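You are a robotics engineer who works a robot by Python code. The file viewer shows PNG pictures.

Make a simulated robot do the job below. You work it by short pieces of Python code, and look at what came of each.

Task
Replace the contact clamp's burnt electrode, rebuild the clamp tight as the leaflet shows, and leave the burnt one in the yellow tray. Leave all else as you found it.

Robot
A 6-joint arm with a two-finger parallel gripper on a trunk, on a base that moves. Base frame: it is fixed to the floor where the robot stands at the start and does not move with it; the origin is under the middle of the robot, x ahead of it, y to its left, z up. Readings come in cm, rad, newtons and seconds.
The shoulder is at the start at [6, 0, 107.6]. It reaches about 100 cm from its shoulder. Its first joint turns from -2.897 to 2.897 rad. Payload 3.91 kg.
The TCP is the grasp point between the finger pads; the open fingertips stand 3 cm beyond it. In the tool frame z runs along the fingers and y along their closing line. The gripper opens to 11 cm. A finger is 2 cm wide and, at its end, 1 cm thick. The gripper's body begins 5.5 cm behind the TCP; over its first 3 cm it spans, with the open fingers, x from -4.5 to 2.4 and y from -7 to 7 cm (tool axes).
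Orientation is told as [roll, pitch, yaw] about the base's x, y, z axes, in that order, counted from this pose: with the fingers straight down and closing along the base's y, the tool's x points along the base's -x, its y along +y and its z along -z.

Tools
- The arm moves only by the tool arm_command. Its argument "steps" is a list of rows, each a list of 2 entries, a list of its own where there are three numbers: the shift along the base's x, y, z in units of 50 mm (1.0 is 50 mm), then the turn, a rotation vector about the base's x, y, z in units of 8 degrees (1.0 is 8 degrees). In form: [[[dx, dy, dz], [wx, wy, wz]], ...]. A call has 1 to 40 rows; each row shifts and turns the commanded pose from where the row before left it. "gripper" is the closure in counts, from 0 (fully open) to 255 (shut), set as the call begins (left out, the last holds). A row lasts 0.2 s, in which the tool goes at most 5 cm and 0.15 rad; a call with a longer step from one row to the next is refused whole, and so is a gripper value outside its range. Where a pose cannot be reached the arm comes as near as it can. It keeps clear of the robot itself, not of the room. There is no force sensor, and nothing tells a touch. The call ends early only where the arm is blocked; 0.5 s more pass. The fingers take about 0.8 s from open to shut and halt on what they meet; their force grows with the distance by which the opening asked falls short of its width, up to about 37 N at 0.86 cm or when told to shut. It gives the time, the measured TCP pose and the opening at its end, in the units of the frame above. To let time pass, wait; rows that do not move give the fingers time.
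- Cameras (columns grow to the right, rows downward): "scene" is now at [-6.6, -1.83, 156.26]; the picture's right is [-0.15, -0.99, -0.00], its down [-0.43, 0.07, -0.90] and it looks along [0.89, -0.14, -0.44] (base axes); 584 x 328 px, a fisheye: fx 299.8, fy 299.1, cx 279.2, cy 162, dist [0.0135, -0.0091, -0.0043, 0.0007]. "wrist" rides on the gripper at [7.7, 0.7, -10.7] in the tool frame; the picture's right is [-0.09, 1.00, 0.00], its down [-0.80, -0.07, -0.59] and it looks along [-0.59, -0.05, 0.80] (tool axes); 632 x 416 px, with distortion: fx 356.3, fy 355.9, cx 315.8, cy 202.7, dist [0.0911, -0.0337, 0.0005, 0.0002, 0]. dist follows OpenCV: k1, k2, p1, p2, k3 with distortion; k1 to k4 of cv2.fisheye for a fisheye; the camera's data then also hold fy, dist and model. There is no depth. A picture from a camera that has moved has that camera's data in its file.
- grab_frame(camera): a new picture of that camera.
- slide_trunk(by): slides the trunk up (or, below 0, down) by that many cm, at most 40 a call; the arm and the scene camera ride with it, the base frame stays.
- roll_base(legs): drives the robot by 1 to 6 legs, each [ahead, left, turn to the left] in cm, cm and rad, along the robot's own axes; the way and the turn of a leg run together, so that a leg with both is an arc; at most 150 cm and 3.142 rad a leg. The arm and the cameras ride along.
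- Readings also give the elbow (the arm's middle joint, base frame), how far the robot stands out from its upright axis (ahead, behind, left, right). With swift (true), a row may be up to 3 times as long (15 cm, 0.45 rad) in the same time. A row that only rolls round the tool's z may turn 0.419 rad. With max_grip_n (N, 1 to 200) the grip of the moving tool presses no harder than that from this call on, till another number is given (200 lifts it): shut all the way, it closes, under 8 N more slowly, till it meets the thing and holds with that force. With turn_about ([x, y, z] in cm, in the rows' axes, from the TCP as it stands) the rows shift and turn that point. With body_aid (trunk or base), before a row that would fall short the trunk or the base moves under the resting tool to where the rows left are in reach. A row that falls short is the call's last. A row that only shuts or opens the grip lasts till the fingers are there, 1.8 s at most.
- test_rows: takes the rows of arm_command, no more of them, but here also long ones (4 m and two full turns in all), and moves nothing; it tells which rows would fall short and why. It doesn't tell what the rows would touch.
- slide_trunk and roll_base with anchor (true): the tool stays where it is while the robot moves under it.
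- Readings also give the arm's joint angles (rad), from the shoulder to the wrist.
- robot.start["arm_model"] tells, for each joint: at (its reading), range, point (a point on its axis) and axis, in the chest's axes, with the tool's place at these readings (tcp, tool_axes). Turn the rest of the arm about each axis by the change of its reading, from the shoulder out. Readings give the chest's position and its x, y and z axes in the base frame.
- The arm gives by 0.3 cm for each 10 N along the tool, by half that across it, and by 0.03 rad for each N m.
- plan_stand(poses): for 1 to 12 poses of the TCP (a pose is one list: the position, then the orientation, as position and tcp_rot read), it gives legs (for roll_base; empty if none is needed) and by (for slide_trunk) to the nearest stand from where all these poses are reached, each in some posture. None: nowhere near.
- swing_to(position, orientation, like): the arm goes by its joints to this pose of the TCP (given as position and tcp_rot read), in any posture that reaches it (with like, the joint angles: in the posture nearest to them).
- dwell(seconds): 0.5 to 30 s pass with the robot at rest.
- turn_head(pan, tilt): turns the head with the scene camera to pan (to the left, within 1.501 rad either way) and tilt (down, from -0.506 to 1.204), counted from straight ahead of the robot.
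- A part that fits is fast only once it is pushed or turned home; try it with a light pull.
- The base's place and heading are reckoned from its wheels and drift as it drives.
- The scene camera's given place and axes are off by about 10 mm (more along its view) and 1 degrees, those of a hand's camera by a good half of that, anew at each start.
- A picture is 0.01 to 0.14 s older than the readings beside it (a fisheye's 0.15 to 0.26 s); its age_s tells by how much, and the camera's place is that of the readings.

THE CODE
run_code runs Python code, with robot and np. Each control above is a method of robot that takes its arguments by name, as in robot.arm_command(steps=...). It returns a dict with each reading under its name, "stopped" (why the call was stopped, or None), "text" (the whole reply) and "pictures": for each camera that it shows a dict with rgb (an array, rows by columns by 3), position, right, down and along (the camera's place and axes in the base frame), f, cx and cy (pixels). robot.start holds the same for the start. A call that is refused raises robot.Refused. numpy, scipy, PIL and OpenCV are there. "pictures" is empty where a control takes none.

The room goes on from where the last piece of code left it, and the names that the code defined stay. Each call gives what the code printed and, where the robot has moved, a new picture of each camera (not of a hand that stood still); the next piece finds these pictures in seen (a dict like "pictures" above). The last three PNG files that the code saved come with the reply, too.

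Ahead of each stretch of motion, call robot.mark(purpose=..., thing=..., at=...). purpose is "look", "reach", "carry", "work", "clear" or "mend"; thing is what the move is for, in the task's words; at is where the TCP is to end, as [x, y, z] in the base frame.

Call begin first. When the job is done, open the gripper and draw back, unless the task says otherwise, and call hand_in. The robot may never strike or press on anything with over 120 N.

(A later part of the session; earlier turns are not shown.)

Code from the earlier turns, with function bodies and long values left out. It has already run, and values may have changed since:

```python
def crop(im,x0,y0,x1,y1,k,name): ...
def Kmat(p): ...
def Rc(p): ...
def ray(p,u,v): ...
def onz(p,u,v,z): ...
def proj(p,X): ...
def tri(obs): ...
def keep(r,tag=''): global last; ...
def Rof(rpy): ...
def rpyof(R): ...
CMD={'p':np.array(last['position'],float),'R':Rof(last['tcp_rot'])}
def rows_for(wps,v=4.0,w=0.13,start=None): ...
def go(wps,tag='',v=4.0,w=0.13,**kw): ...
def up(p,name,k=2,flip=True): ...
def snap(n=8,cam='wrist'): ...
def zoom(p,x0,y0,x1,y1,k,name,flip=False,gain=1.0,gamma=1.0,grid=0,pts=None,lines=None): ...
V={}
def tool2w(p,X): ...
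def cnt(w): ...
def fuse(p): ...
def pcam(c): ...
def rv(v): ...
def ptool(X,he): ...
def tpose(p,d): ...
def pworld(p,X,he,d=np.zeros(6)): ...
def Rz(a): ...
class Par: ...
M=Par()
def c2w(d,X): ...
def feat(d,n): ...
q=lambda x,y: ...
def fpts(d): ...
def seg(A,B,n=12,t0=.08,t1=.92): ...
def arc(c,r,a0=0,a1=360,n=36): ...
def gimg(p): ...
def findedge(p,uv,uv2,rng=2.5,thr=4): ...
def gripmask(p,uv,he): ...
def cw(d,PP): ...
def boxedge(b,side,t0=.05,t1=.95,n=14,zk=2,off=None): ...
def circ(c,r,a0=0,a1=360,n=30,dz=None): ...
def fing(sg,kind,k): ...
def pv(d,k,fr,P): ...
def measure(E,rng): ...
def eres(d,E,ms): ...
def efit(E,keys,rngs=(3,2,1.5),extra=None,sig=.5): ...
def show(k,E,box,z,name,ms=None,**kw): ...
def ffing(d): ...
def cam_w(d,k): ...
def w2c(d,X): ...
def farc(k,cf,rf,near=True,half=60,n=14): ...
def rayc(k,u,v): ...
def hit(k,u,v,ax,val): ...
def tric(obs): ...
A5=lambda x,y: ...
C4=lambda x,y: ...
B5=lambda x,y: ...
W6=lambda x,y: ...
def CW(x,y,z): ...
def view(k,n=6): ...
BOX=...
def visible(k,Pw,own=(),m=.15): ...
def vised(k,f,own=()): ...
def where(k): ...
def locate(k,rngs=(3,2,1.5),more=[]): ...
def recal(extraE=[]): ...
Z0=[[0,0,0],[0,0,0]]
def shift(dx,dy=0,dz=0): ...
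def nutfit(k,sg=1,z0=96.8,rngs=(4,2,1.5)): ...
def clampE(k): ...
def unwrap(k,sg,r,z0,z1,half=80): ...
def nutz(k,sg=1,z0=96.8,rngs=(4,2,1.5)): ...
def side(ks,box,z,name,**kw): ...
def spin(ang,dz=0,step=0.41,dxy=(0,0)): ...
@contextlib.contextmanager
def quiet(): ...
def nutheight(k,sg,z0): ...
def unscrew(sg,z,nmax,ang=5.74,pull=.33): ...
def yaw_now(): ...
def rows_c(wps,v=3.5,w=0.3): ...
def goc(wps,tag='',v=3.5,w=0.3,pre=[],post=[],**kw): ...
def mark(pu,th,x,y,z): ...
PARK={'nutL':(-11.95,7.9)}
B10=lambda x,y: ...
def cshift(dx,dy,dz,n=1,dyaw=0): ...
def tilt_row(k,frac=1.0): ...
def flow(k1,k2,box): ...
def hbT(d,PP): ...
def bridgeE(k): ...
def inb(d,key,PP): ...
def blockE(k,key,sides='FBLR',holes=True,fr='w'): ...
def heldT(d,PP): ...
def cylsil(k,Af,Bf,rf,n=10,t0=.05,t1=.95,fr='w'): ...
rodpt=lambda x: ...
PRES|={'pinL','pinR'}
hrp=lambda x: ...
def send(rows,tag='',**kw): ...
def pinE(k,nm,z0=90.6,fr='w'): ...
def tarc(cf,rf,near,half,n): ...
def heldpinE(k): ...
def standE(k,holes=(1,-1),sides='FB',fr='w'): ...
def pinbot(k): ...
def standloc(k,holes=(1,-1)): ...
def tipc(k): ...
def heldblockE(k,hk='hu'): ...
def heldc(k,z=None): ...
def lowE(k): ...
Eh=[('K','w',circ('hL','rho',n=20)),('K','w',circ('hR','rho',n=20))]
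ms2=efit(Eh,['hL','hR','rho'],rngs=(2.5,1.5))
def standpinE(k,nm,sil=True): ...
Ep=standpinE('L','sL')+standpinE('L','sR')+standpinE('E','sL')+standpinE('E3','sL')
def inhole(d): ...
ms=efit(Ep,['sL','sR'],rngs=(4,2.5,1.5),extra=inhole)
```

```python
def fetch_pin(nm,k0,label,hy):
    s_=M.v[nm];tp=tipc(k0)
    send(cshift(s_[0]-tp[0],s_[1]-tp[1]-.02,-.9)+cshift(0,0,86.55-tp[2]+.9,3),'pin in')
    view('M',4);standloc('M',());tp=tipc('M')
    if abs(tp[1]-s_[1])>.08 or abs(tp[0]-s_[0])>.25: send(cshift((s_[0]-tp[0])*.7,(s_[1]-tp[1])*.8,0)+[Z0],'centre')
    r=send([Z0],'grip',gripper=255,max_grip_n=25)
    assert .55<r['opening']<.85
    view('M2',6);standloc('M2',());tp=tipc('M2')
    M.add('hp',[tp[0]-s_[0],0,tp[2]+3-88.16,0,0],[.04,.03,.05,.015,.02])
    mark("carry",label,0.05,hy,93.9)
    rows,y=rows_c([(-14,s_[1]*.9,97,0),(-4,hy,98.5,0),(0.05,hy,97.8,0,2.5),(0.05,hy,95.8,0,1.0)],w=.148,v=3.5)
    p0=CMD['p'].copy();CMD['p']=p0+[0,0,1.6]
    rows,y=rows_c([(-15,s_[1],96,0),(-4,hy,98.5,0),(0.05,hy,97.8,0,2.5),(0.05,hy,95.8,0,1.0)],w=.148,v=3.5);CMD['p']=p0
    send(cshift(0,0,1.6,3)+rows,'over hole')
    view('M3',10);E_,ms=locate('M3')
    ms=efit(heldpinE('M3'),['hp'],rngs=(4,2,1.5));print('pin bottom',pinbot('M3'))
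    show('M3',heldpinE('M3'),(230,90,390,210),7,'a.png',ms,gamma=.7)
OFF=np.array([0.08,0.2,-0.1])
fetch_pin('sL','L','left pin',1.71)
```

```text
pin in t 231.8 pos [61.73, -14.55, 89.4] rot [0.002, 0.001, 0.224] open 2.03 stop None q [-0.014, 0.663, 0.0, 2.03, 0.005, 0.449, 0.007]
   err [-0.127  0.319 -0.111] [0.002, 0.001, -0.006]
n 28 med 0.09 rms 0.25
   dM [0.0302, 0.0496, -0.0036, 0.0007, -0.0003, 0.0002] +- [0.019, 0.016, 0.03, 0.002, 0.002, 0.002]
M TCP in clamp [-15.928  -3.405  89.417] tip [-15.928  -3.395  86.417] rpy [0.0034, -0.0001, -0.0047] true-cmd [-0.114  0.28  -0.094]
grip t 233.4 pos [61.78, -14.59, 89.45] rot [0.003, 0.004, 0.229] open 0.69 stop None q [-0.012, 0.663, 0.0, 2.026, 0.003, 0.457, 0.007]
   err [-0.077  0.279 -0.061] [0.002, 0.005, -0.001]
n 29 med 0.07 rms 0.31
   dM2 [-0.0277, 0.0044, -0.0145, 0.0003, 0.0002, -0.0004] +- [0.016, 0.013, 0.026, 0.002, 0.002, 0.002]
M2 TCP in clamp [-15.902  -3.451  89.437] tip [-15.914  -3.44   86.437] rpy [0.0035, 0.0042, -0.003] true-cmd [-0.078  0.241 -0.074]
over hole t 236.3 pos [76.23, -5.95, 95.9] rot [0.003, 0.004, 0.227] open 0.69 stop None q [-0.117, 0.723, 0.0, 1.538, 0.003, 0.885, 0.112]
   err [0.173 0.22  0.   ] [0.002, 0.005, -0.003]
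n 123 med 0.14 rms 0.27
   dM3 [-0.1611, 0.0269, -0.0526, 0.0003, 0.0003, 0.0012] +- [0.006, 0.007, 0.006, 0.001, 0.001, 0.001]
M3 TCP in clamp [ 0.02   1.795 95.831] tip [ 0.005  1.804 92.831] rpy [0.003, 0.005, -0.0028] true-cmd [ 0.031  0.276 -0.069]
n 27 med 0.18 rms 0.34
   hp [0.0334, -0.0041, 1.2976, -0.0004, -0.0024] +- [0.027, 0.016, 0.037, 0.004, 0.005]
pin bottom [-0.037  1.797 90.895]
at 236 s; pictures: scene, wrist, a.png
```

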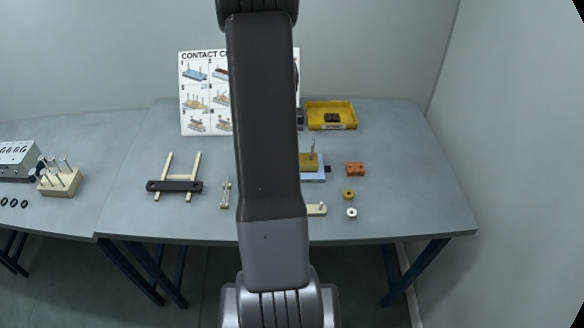

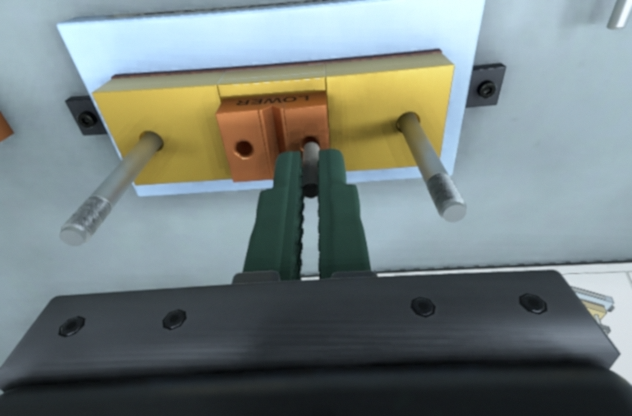

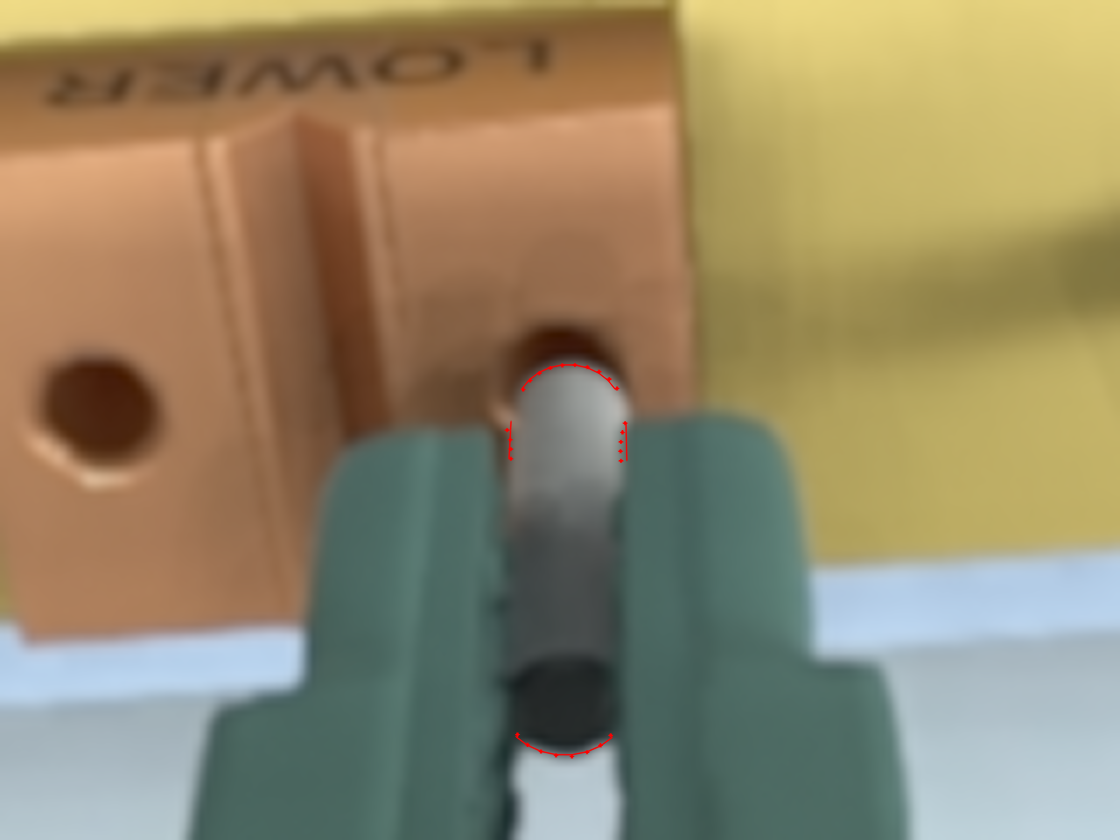

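```python
def insert_pin(H,k0):
    pb=pinbot(k0);e=np.array(H)-pb[:2]
    send(cshift(e[0]*.9,e[1]*.9,90.45-pb[2],2),'approach')
    view('N',6);locate('N');pb=pinbot('N');e=np.array(H)-pb[:2];print('pin bottom',pb,'err',e)
    if np.linalg.norm(e)>.15: print('off');return False
    send(cshift(e[0]*.7,e[1]*.7,-.05)+cshift(0,0,89.8-pb[2]+.05,3),'enter')
    view('N2',6);locate('N2');pb=pinbot('N2');print('pin bottom',pb)
    if pb[2]>90.0: print('not in');return False
    send(cshift(0,0,88.65-pb[2],4),'seat')
    view('N3',6);locate('N3');pb=pinbot('N3');print('pin bottom',pb)
    efit(heldpinE('N3')[:1],['hp'],rngs=(2,1.5));print('pin bottom',pinbot('N3'))
    side([k0,'N3'],(260,100,370,210),6,'a.png',gamma=.7)
    return True
ok=insert_pin((0.05,1.71),'M3')
```

```text
approach t 237.1 pos [76.18, -5.92, 95.34] rot [0.003, 0.003, 0.227] open 0.69 stop None q [-0.115, 0.731, 0.0, 1.541, 0.003, 0.871, 0.112]
   err [ 0.03   0.309 -0.115] [0.002, 0.004, -0.003]
n 123 med 0.13 rms 0.23
   dN [-0.0479, -0.0317, 0.014, 0.0002, 0.0003, 0.0001] +- [0.006, 0.006, 0.006, 0.001, 0.001, 0.001]
N TCP in clamp [ 0.019  1.763 95.294] tip [ 0.009  1.771 92.294] rpy [0.0026, 0.0035, -0.0032] true-cmd [-0.056  0.303 -0.162]
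pin bottom [-0.03   1.763 90.357] err [ 0.08  -0.053]
enter t 238.4 pos [76.24, -5.94, 94.77] rot [0.0, 0.01, 0.225] open 0.69 stop None q [-0.113, 0.745, 0.0, 1.538, 0.003, 0.866, 0.11]
   err [ 0.026  0.312 -0.128] [-0.002, 0.01, -0.005]
n 127 med 0.12 rms 0.33
   dN2 [-0.1088, 0.0203, 0.0308, 0.0024, -0.0012, 0.001] +- [0.005, 0.006, 0.006, 0.001, 0.001, 0.001]
N2 TCP in clamp [ 0.075  1.717 94.743] tip [ 0.052  1.724 91.743] rpy [0.0022, 0.0077, -0.0038] true-cmd [-0.054  0.295 -0.156]
pin bottom [ 0.005  1.716 89.806]
seat t 239.5 pos [76.22, -5.91, 93.65] rot [0.0, 0.008, 0.226] open 0.69 stop None q [-0.115, 0.763, 0.0, 1.543, 0.003, 0.841, 0.11]
   err [ 0.006  0.342 -0.092] [-0.002, 0.008, -0.004]
n 122 med 0.14 rms 0.28
   dN3 [-0.0946, -0.0532, 0.0296, -0.0003, -0.0003, 0.0004] +- [0.006, 0.007, 0.007, 0.001, 0.001, 0.001]
N3 TCP in clamp [ 0.076  1.731 93.722] tip [ 0.058  1.736 90.722] rpy [0.0015, 0.0062, -0.0043] true-cmd [-0.056  0.309 -0.02 ]
pin bottom [ 0.014  1.726 88.786]
n 8 med 0.48 rms 0.46
   hp [0.0364, 0.0111, 1.2978, 0.0, -0.0] +- [0.028, 0.02, 0.038, 0.015, 0.02]
pin bottom [ 0.01   1.75  88.786]
at 240 s; pictures: scene, wrist, a.png
```

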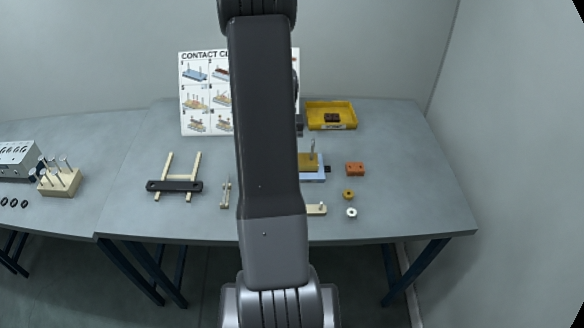

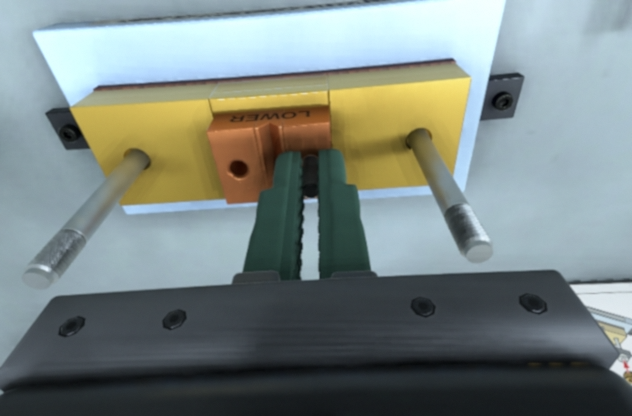

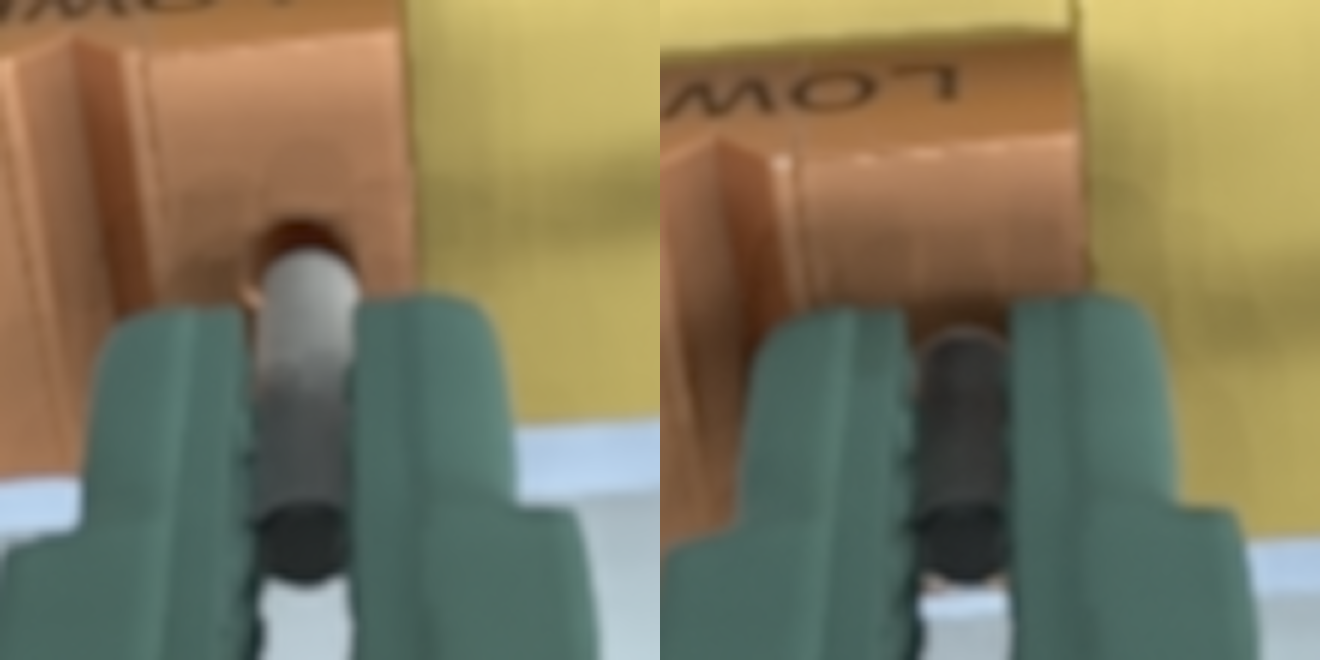

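```python
mark("clear","left pin",0,1.7,97.3)
r=send([Z0],'release',gripper=cnt(2.0))
PRES.add('pinL')
mark("reach","right pin",-15.95,-8.47,89.55)
OFF=np.array([0.0,0.28,-0.1])
r=goc([(0.05,1.72,97.3,0,1.8),(-6,-2,97.8,0),(-14.5,-8,96,0),(-15.92,-8.47,92.7,0,1.5)],'to pinR',w=.148)
view('L2',6);standloc('L2',())
OFF=np.array([0.03,0.27,-0.1])
fetch_pin('sR','L2','right pin',-1.68)
```

```text
release t 240.3 pos [76.34, -5.92, 93.59] rot [0.001, -0.002, 0.227] open 2.0 stop None q [-0.115, 0.764, 0.0, 1.55, 0.002, 0.826, 0.112]
   err [ 0.126  0.332 -0.152] [0.001, -0.002, -0.003]
to pinR t 243.2 pos [62.88, -19.59, 92.58] rot [0.001, -0.004, 0.227] open 2.0 stop None q [0.134, 0.588, 0.0, 1.988, 0.005, 0.564, -0.14]
   err [-0.024  0.209 -0.22 ] [0.002, -0.004, -0.003]
   in clamp frame [-15.96   -8.534  92.58 ]
n 33 med 0.07 rms 0.13
   dL2 [-0.041, 0.0837, -0.0179, 0.001, 0.0003, 0.0002] +- [0.018, 0.018, 0.029, 0.002, 0.002, 0.002]
L2 TCP in clamp [-16.024  -8.476  92.54 ] tip [-16.012  -8.467  89.54 ] rpy [0.0028, -0.0038, -0.003] true-cmd [-0.1    0.251 -0.26 ]
pin in t 244.3 pos [62.97, -19.74, 89.74] rot [0.001, -0.002, 0.227] open 2.0 stop None q [0.136, 0.668, 0.0, 1.993, 0.005, 0.478, -0.143]
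   err [-0.039  0.072 -0.07 ] [0.001, -0.002, -0.003]
n 31 med 0.09 rms 0.22
   dM [-0.0888, 0.0593, -0.0219, 0.0001, 0.0003, 0.0009] +- [0.016, 0.02, 0.033, 0.002, 0.002, 0.002]
M TCP in clamp [-15.971  -8.582  89.692] tip [-15.967  -8.576  86.692] rpy [0.002, -0.0013, -0.002] true-cmd [-0.129  0.173 -0.118]
centre t 244.9 pos [62.97, -19.54, 89.65] rot [0.001, -0.004, 0.227] open 2.0 stop None q [0.133, 0.67, 0.0, 1.991, 0.005, 0.476, -0.14]
   err [-0.059  0.192 -0.16 ] [0.002, -0.004, -0.003]
grip t 246.0 pos [62.98, -19.54, 89.69] rot [0.002, 0.003, 0.226] open 0.67 stop None q [0.133, 0.67, 0.0, 1.99, 0.003, 0.485, -0.138]
   err [-0.049  0.192 -0.12 ] [0.001, 0.003, -0.004]
n 29 med 0.07 rms 0.16
   dM2 [0.0113, 0.0534, -0.0359, -0.0002, -0.0001, 0.0005] +- [0.015, 0.017, 0.03, 0.002, 0.002, 0.002]
M2 TCP in clamp [-15.85   -8.456  89.658] tip [-15.856  -8.448  86.658] rpy [0.0025, 0.0021, -0.0034] true-cmd [-0.059  0.243 -0.152]
over hole t 248.9 pos [76.83, -9.29, 95.84] rot [0.004, 0.001, 0.226] open 0.67 stop None q [-0.045, 0.723, 0.0, 1.539, 0.003, 0.88, 0.04]
   err [-0.048  0.251 -0.06 ] [0.004, 0.002, -0.004]
n 117 med 0.13 rms 0.26
   dM3 [-0.0258, -0.0456, -0.0341, -0.0008, -0.0003, 0.0006] +- [0.009, 0.008, 0.008, 0.001, 0.001, 0.001]
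M3 TCP in clamp [-0.114 -1.734 95.791] tip [-0.115 -1.726 92.791] rpy [0.0025, 0.0003, -0.0029] true-cmd [-0.118  0.18  -0.109]
n 28 med 0.18 rms 0.32
   hp [0.0584, 0.003, 1.5003, -0.0033, -0.0052] +- [0.027, 0.017, 0.038, 0.005, 0.005]
pin bottom [-0.162 -1.736 90.652]
at 249 s; pictures: scene, wrist, a.png
```

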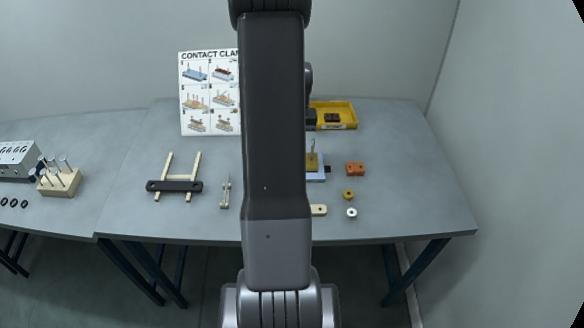

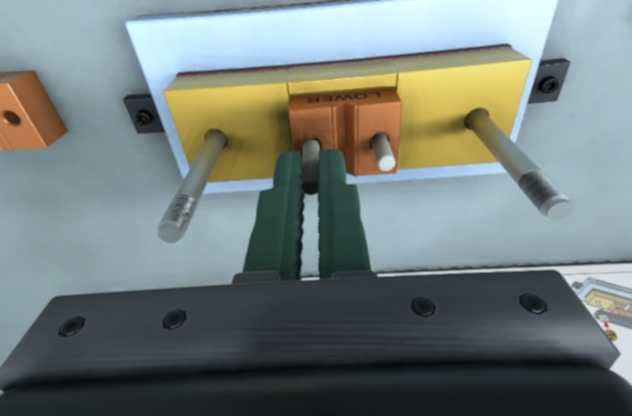

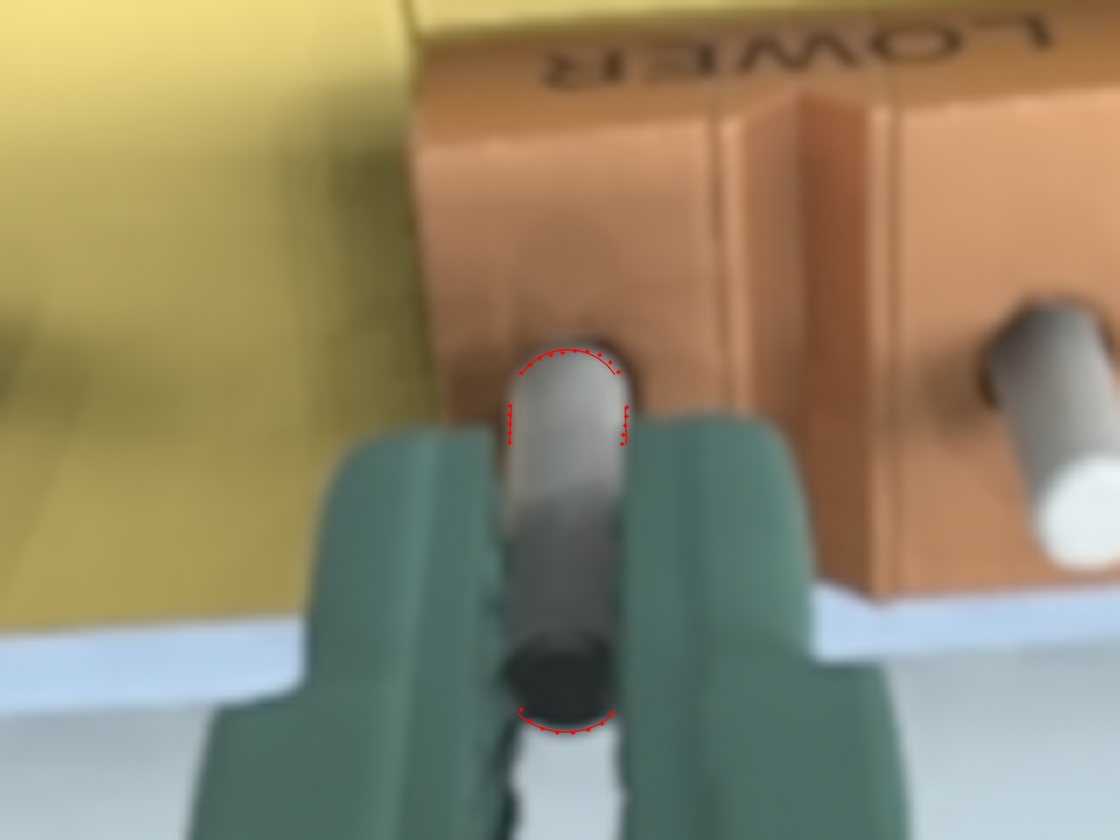

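```python
ok=insert_pin((0.04,-1.68),'M3')
```

```text
approach t 249.6 pos [76.89, -9.16, 95.69] rot [0.002, 0.001, 0.226] open 0.67 stop None q [-0.047, 0.728, 0.0, 1.536, 0.003, 0.878, 0.042]
   err [-0.154  0.29  -0.008] [0.002, 0.001, -0.004]
n 117 med 0.15 rms 0.28
   dN [-0.0821, -0.0902, -0.016, 0.0004, -0.0004, 0.0] +- [0.008, 0.008, 0.008, 0.001, 0.001, 0.001]
N TCP in clamp [ 0.003 -1.639 95.608] tip [ 0.002 -1.632 92.608] rpy [0.0022, 0.0003, -0.003] true-cmd [-0.19   0.208 -0.089]
pin bottom [-0.045 -1.643 90.469] err [ 0.085 -0.037]
enter t 250.6 pos [77.07, -9.27, 94.81] rot [0.0, 0.005, 0.226] open 0.67 stop None q [-0.049, 0.747, 0.0, 1.532, 0.0, 0.866, 0.045]
   err [-0.038  0.192 -0.219] [-0.001, 0.005, -0.004]
n 126 med 0.12 rms 0.26
   dN2 [-0.126, 0.0163, -0.0079, -0.0004, -0.0004, 0.0008] +- [0.006, 0.006, 0.005, 0.001, 0.001, 0.001]
N2 TCP in clamp [ 0.129 -1.657 94.726] tip [ 0.115 -1.657 91.726] rpy [0.0002, 0.0047, -0.0032] true-cmd [-0.128  0.231 -0.303]
pin bottom [ 0.058 -1.672 89.587]
seat t 251.7 pos [77.02, -9.25, 93.93] rot [0.0, 0.001, 0.226] open 0.67 stop None q [-0.049, 0.759, 0.0, 1.541, 0.0, 0.843, 0.047]
   err [-0.088  0.212 -0.162] [-0.0, 0.001, -0.004]
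n 124 med 0.18 rms 0.29
   dN3 [-0.0939, 0.0175, 0.0087, 0.0009, -0.0004, 0.0011] +- [0.005, 0.006, 0.005, 0.001, 0.001, 0.001]
N3 TCP in clamp [ 0.1   -1.642 93.944] tip [ 0.096 -1.641 90.944] rpy [0.0002, 0.0015, -0.0028] true-cmd [-0.159  0.239 -0.148]
pin bottom [ 0.046 -1.657 88.805]
n 8 med 0.33 rms 0.57
   hp [0.0595, 0.0045, 1.5021, 0.0, -0.0] +- [0.028, 0.021, 0.038, 0.015, 0.02]
pin bottom [ 0.033 -1.636 88.803]
at 252 s; pictures: scene, wrist, a.png
```

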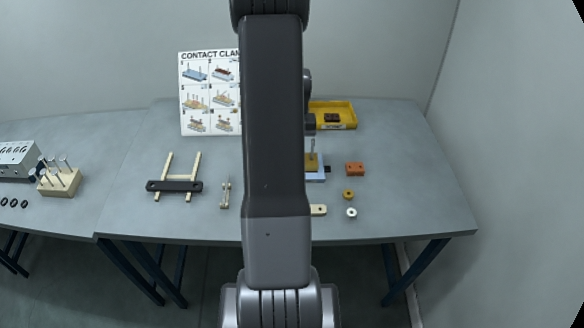

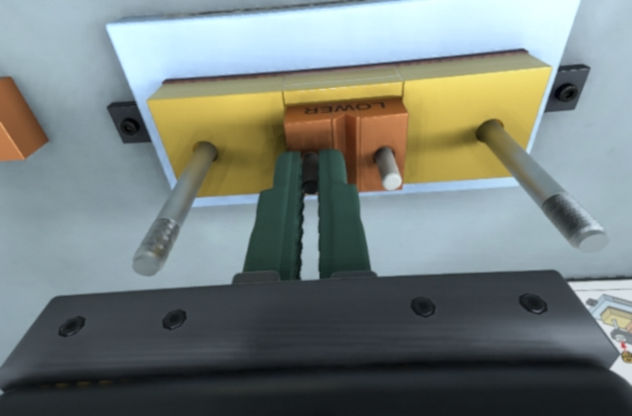

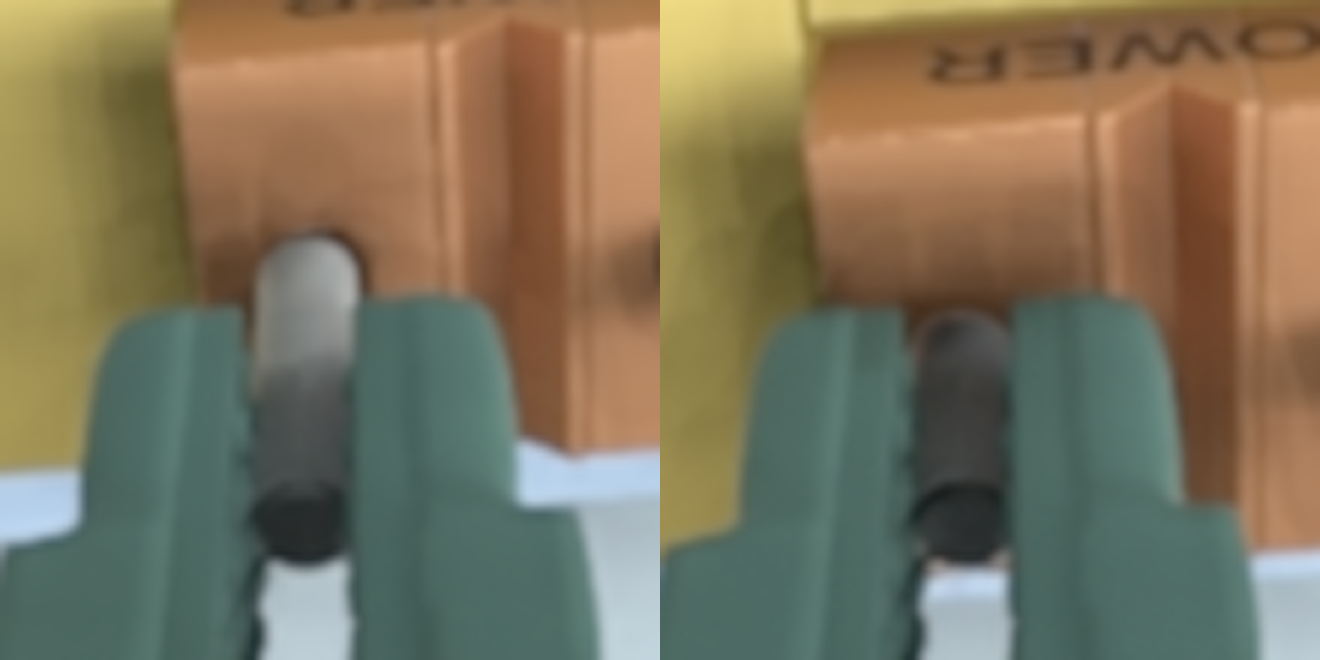

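```python
mark("clear","right pin",0,-1.7,97.3)
r=send([Z0],'release',gripper=cnt(2.0))
PRES.add('pinR')
r=send(cshift(0,0,2.0,2)+cshift(-.5,.5,1.6),'up')
view('O',8);locate('O')
for sg,nm in((1,'pL'),(-1,'pR')): M.add(nm,[0.05,sg*1.7,92.48,0,0],[.1,.1,.06,.03,.03])
Ep=pinE('O','pL')+pinE('O','pR')+pinE('N3','pL')+pinE('M3','pL')
ms=efit(Ep,['pL','pR'],rngs=(2.5,1.5));show('O',Ep,(260,90,400,190),8,'a.png',ms,gamma=.8)
mark("reach","rod",-12.3,18,88)
OFF=np.array([0.05,0.25,-0.2])
r=goc([(-7,5,98,0),(-12,16.5,96,0),(-12.3,18,91.5,0,1.5)],'to rod',w=.148)
view('P',6);where('P');zoom(V['P'],250,60,380,290,5,'b.png',grid=10)
```

```text
release t 252.5 pos [76.95, -9.07, 93.93] rot [0.0, 0.003, 0.226] open 1.98 stop None q [-0.051, 0.761, 0.0, 1.541, 0.0, 0.841, 0.049]
   err [-0.158  0.392 -0.162] [-0.001, 0.003, -0.004]
up t 253.6 pos [76.42, -8.62, 97.46] rot [0.0, 0.003, 0.226] open 1.98 stop None q [-0.061, 0.689, 0.0, 1.538, 0.0, 0.916, 0.059]
   err [-0.087  0.468 -0.232] [-0.001, 0.003, -0.004]
n 117 med 0.14 rms 0.23
   dO [-0.0568, -0.0243, -0.0516, -0.0004, -0.0003, 0.0002] +- [0.012, 0.011, 0.009, 0.001, 0.001, 0.001]
O TCP in clamp [-0.371 -0.998 97.453] tip [-0.377 -0.998 94.453] rpy [-0.0001, 0.002, -0.0032] true-cmd [-0.164  0.386 -0.239]
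n 98 med 0.15 rms 0.2
   pL [0.0783, 1.7416, 92.4228, -0.0105, -0.006] +- [0.029, 0.011, 0.045, 0.026, 0.009]
   pR [0.0431, -1.661, 92.4891, 0.002, -0.0057] +- [0.034, 0.012, 0.055, 0.029, 0.011]
to rod t 256.2 pos [60.37, 7.05, 91.64] rot [-0.003, 0.001, 0.227] open 1.98 stop None q [-0.555, 0.67, 0.0, 1.85, 0.002, 0.623, 0.552]
   err [ 0.018  0.22  -0.06 ] [-0.003, 0.0, -0.003]
   in clamp frame [-12.338  17.978  91.64 ]
P TCP in clamp [-12.381  17.992  91.652] tip [-12.387  17.985  88.652] rpy [-0.0024, 0.002, -0.0032] true-cmd [-0.027  0.224 -0.048]
at 256 s; pictures: scene, wrist, a.png, b.png
```

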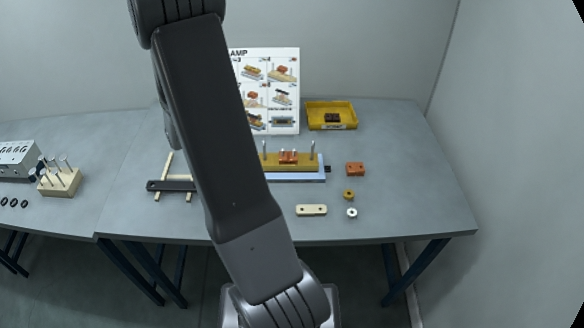

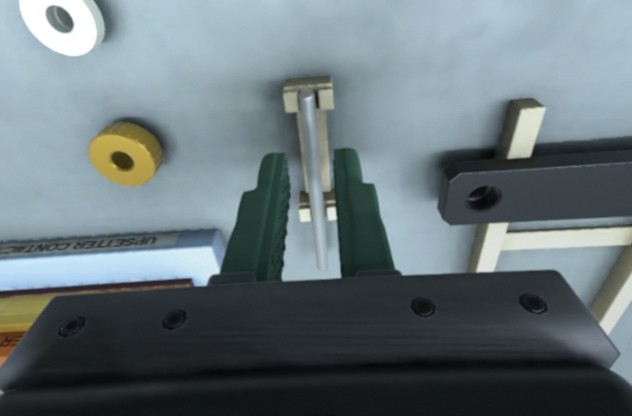

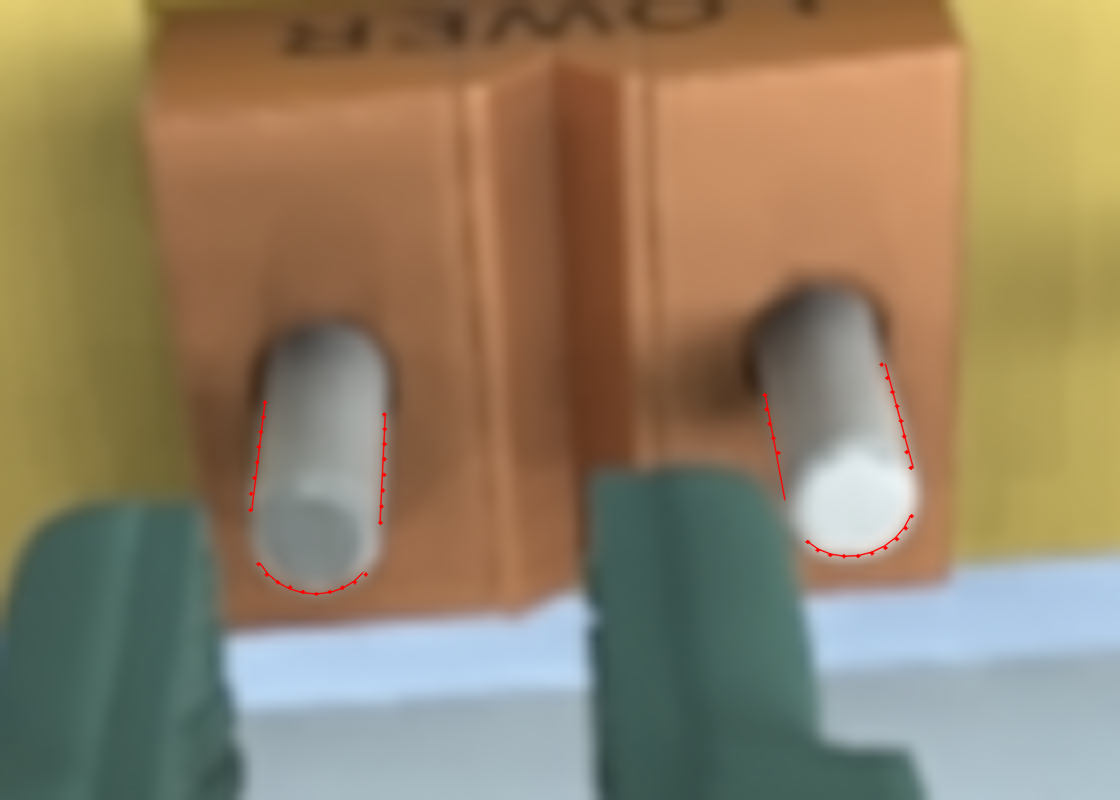

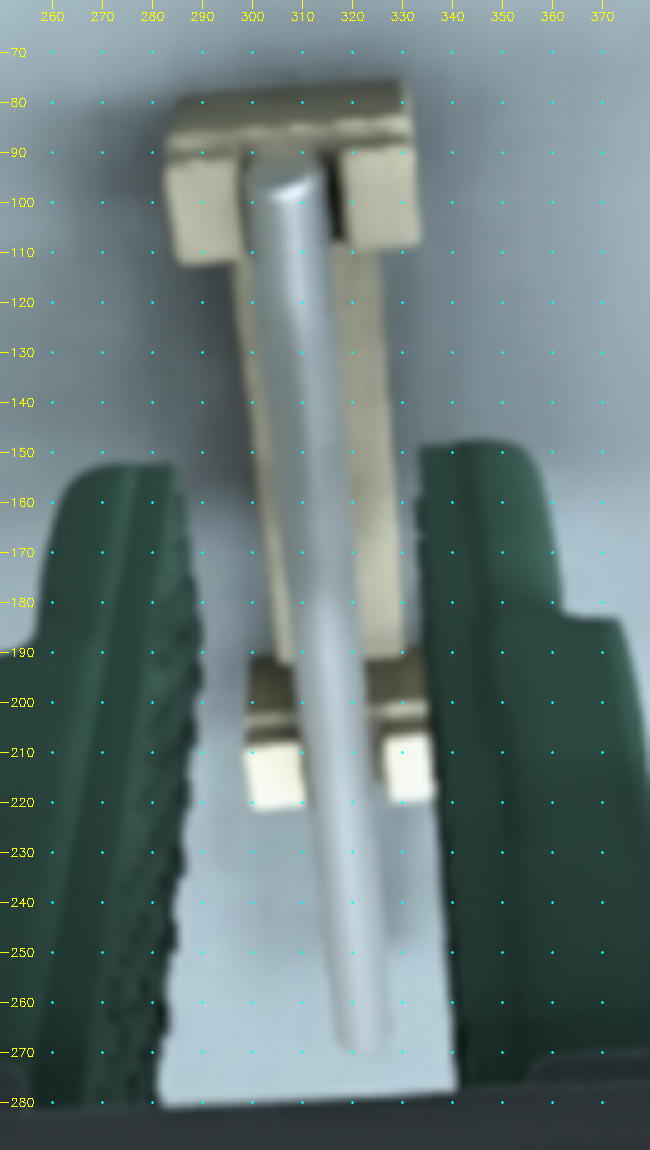

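```python
f_=hit('P',306.3,93.8,2,85.8);b_=hit('P',322,269.8,2,86.2);m_=hit('P',316.5,200,2,85.8);print(f_,b_,m_)
tp=tipc('P')
r=send(cshift(f_[0]+2.58-tp[0],f_[1]-tp[1],-1.0)+cshift(0,0,85.03-tp[2]+1.0,3),'rod in')
view('P2',4);where('P2')
side(['z3','P2'],(260,90,380,290),4,'b.png')
```

```text
[-14.838  17.955  85.8  ] [-3.15  17.903 86.2  ] [-8.583 17.958 85.8  ]
rod in t 257.3 pos [60.41, 7.35, 87.9] rot [-0.003, 0.001, 0.227] open 1.98 stop None q [-0.557, 0.764, 0.0, 1.852, 0.002, 0.527, 0.553]
   err [-0.073  0.52  -0.178] [-0.003, 0.0, -0.003]
P2 TCP in clamp [-12.243  18.188  87.931] tip [-12.249  18.182  84.931] rpy [-0.0018, 0.0021, -0.0048] true-cmd [-0.069  0.445 -0.148]
at 257 s; pictures: scene, wrist, b.png
```

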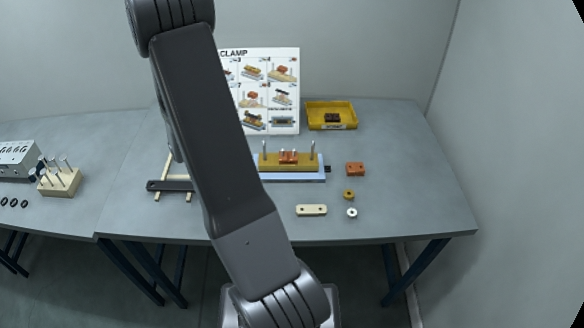

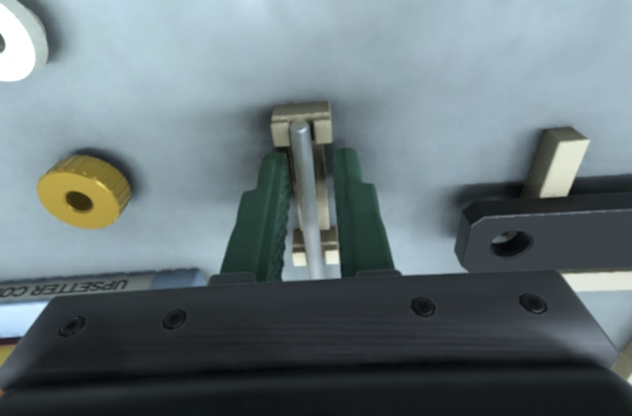

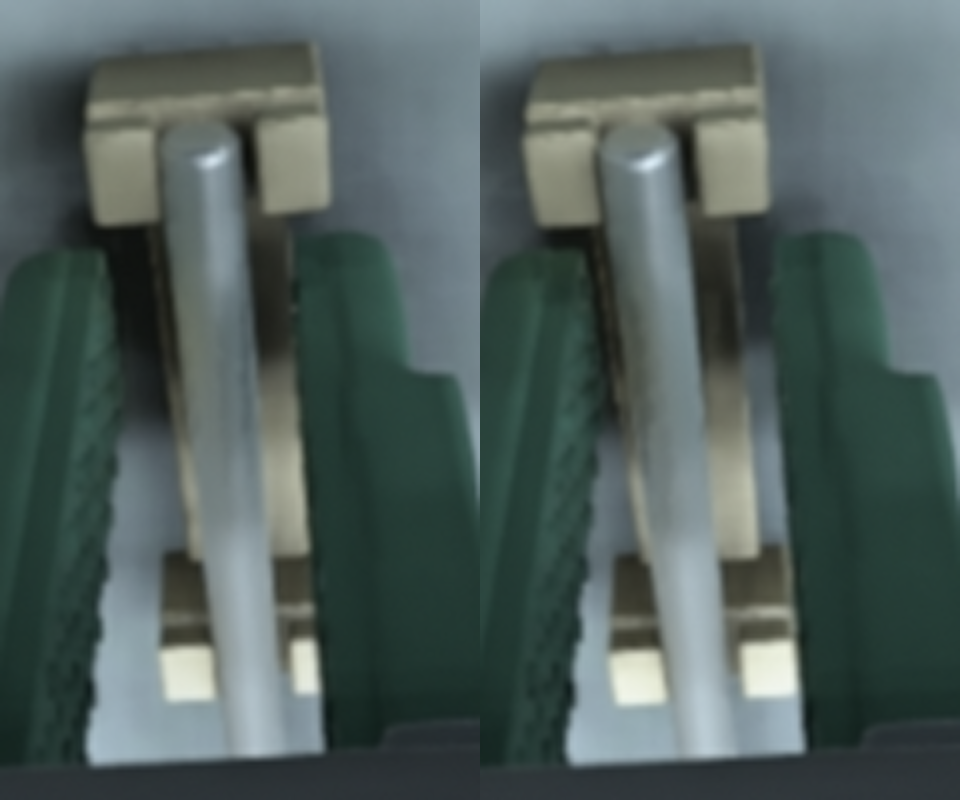

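```python
r=send(cshift(0,-.16,0)+[Z0],'centre')
r=send([Z0],'grip',gripper=255,max_grip_n=200)
view('P3',4);assert .55<r['opening']<.9
mark("carry","rod",-3.4,0,92.55)
OFF=np.array([-0.05,0.3,-0.15])
r=send(cshift(0,0,1.2,2),'lift')
r=goc([(-12.2,18,96,0),(-10,14,100.4,0),(-4,1.5,100.4,0),(-3.4,0,98,0,2.5),(-3.4,0,93.7,0,1.5)],'over groove',w=.148)
BOX['held']=([-6,-.4,91],[6,.4,92]);PRES.add('held')
view('P4',6);locate('P4');PRES.discard('held')
side(['y2','P3','P4'],(270,100,350,290),5,'a.png',gamma=.8)
```

```text
centre t 257.8 pos [60.6, 7.16, 88.08] rot [-0.002, 0.001, 0.227] open 1.98 stop None q [-0.553, 0.763, 0.0, 1.852, 0.002, 0.529, 0.548]
   err [0.08  0.485 0.002] [-0.002, 0.001, -0.003]
grip t 258.6 pos [60.43, 7.14, 87.98] rot [-0.003, 0.001, 0.227] open 0.66 stop None q [-0.555, 0.764, 0.0, 1.85, 0.002, 0.529, 0.55]
   err [-0.09   0.465 -0.098] [-0.003, 0.0, -0.003]
lift t 259.4 pos [60.43, 7.14, 89.11] rot [-0.003, 0.001, 0.227] open 0.66 stop None q [-0.552, 0.733, 0.0, 1.854, 0.002, 0.559, 0.546]
   err [-0.09   0.465 -0.168] [-0.003, 0.0, -0.003]
over groove t 262.5 pos [73.09, -8.37, 93.87] rot [-0.002, 0.001, 0.227] open 0.66 stop None q [-0.089, 0.707, 0.0, 1.66, 0.0, 0.777, 0.086]
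   err [-0.127  0.351  0.02 ] [-0.002, 0.001, -0.003]
   in clamp frame [-3.463  0.067 93.87 ]
n 97 med 0.21 rms 0.27
   dP4 [-0.0546, -0.0511, -0.0291, -0.0007, 0.0021, -0.0008] +- [0.011, 0.017, 0.009, 0.001, 0.002, 0.001]
P4 TCP in clamp [-3.514  0.063 93.78 ] tip [-3.528  0.058 90.78 ] rpy [-0.0016, 0.0047, -0.0034] true-cmd [-0.176  0.335 -0.07 ]
at 262 s; pictures: scene, wrist, a.png
```

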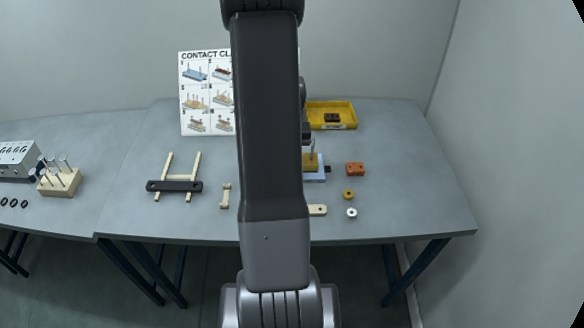

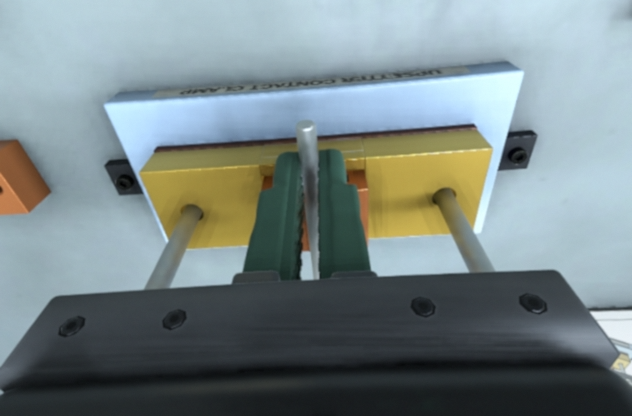

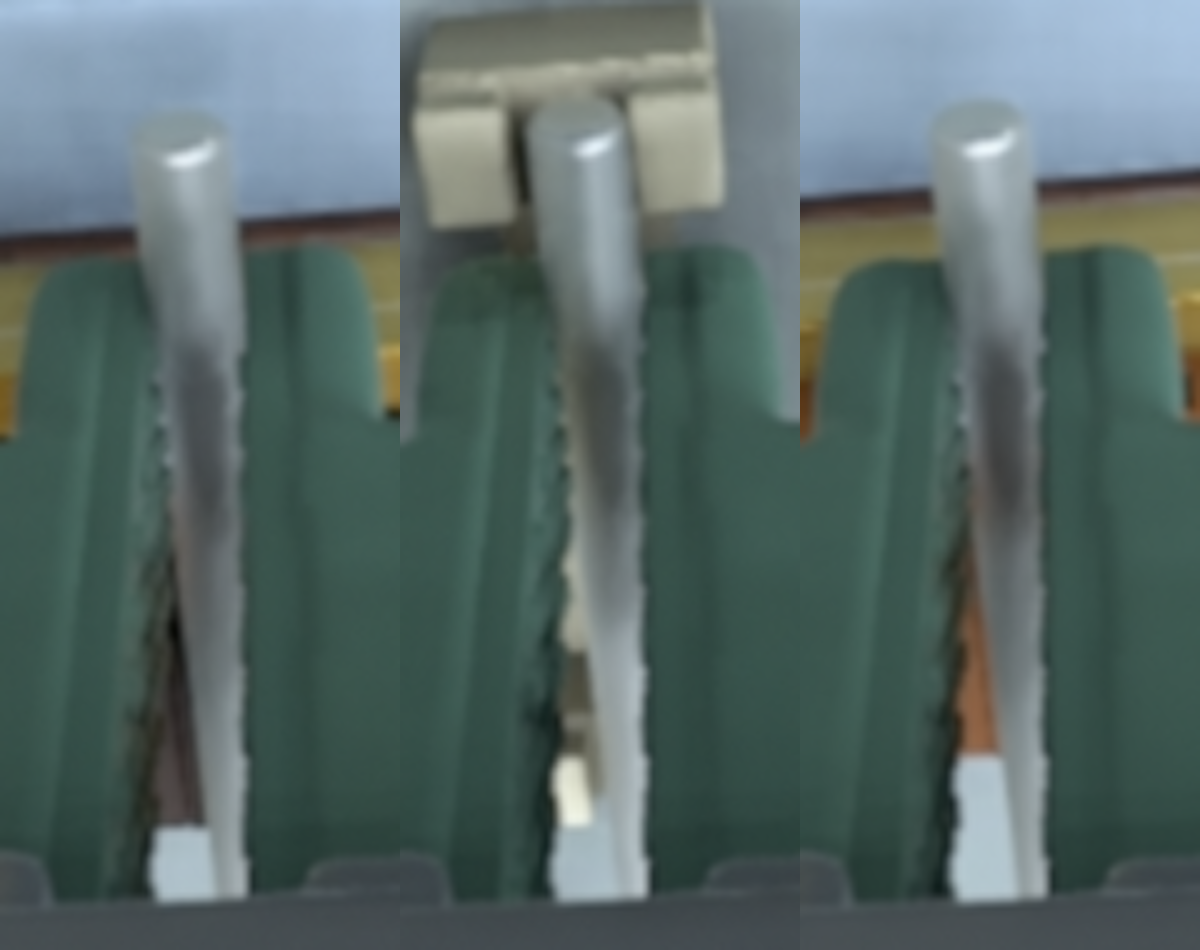

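```python
r=send(cshift(.14,-.03,-.35)+cshift(0,0,-.9,3),'rod down')
PRES.add('rod');view('P5',6);locate('P5')
assert tipc('P5')[2]<89.8 and abs(tipc('P5')[1])<.15
mark("clear","rod",-3.4,0,98)
r=send([Z0],'release',gripper=cnt(2.0))
r=send(cshift(0,0,2,2)+cshift(0,0,3.7,2),'up')
view('P6',8);locate('P6')
Er=cylsil('P6',rodpt(-5.7),rodpt(-3.0),lambda d:d['rr'],8)+cylsil('P6',rodpt(3),rodpt(5.7),lambda d:d['rr'],8)
M.add('rod',[0,90.37,0],[.3,.1,.05]);ms=efit(Er,['rod'],rngs=(2,1.5))
show('P6',Er,(230,40,400,270),4.5,'a.png',ms,grid=10)
```

```text
rod down t 263.5 pos [73.19, -8.41, 92.55] rot [0.002, -0.001, 0.227] open 0.66 stop None q [-0.087, 0.731, 0.0, 1.66, 0.0, 0.749, 0.082]
   err [-0.17   0.308 -0.05 ] [0.002, -0.001, -0.003]
n 90 med 0.28 rms 0.32
   dP5 [0.0299, -0.0381, 0.0454, -0.0023, 0.0014, 0.0001] +- [0.01, 0.017, 0.01, 0.001, 0.002, 0.001]
P5 TCP in clamp [-3.325  0.006 92.65 ] tip [-3.329  0.004 89.65 ] rpy [-0.0005, 0.0013, -0.0022] true-cmd [-0.122  0.32   0.05 ]
release t 264.2 pos [73.42, -8.52, 92.43] rot [0.0, 0.001, 0.219] open 1.96 stop None q [-0.086, 0.735, 0.0, 1.662, 0.0, 0.745, 0.089]
   err [ 0.06   0.198 -0.17 ] [-0.0, 0.001, -0.011]
up t 265.5 pos [73.38, -8.22, 97.96] rot [0.0, 0.001, 0.219] open 1.96 stop None q [-0.087, 0.63, 0.0, 1.628, 0.0, 0.883, 0.093]
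   err [ 0.02   0.498 -0.34 ] [-0.0, 0.001, -0.011]
n 119 med 0.18 rms 0.28
   dP6 [-0.0965, -0.0809, 0.0103, 0.0001, 0.0012, 0.0002] +- [0.014, 0.013, 0.009, 0.001, 0.001, 0.001]
P6 TCP in clamp [-3.298  0.05  98.034] tip [-3.304  0.049 95.034] rpy [-0.0003, 0.0022, -0.0111] true-cmd [-0.105  0.37  -0.266]
n 23 med 0.1 rms 0.19
   rod [0.0155, 90.3872, -0.0028] +- [0.009, 0.096, 0.002]
at 265 s; pictures: scene, wrist, a.png
```

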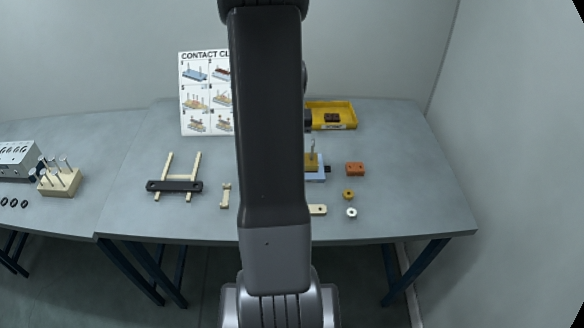

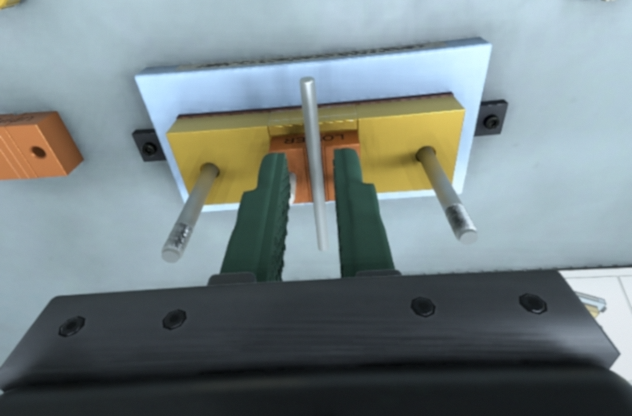

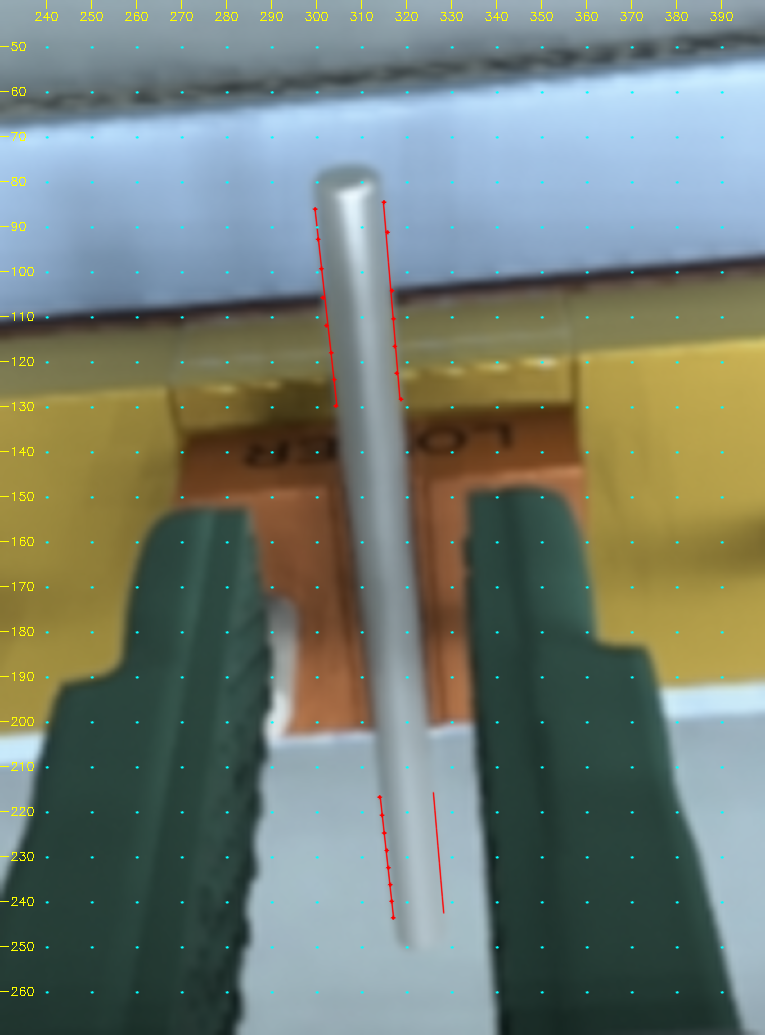

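```python
print(hit('P6',306.8,79.6,2,90.37),hit('P6',322,250.8,2,90.77),PARK)
mark("reach","upper electrode",-0.9,-21,87.8)
OFF=np.array([0.05,0.35,-0.15])
r=send(cshift(-.8,-2,2.6),'up')
r=goc([(-3.5,-11,101,0),(-1,-20,97,0),(-0.9,-21,92.5,0,1.5)],'to upper',w=.148,gripper=cnt(6.8))
view('Q',8);where('Q')
M.add('up',[-.87,-21,86.6,0],[.5,.5,.3,.05]);M.add('ue',[2,2.69])
Eu=blockE('Q','up','FBLR',False);ms=efit(Eu,['up'],rngs=(5,2,1.5));show('Q',Eu,(230,70,400,200),6,'a.png',ms)
```

```text
[-5.843  0.043 90.37 ] [ 5.958 -0.074 90.77 ] {'nutL': (-11.95, 7.9), 'nutR': (-11, -17.05), 'bushR': (-17.47, -16.98), 'bushL': (np.float64(-18.528263514717274), np.float64(7.971136217842824)), 'bridge': (np.float64(-8.451418491747527), np.float64(34.21129738793912), np.float64(88.35798880193705)), 'upper': (np.float64(-0.838370729805901), np.float64(-20.906716333234062), np.float64(87.65611737444995)), 'rod': (np.float64(-12.25435972635811), np.float64(17.93481424828088), np.float64(87.91012879508412))}
up t 266.3 pos [72.88, -10.38, 100.67] rot [0.0, 0.001, 0.219] open 1.96 stop None q [-0.047, 0.571, 0.0, 1.634, 0.0, 0.935, 0.052]
   err [-0.156  0.468 -0.23 ] [-0.0, 0.001, -0.011]
to upper t 269.3 pos [80.37, -28.35, 92.32] rot [0.006, 0.005, 0.227] open 6.79 stop None q [0.332, 0.853, 0.0, 1.405, 0.002, 0.887, -0.335]
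   err [ 0.037  0.3   -0.33 ] [0.005, 0.006, -0.003]
   in clamp frame [ -0.924 -21.046  92.32 ]
Q TCP in clamp [ -0.955 -21.098  92.392] tip [ -0.967 -21.085  89.392] rpy [0.0044, 0.0039, -0.0032] true-cmd [ 0.019  0.242 -0.258]
n 64 med 0.14 rms 0.21
   up [-0.8764, -20.8027, 86.2961, -0.0032] +- [0.013, 0.005, 0.027, 0.003]
at 269 s; pictures: scene, wrist, a.png
```

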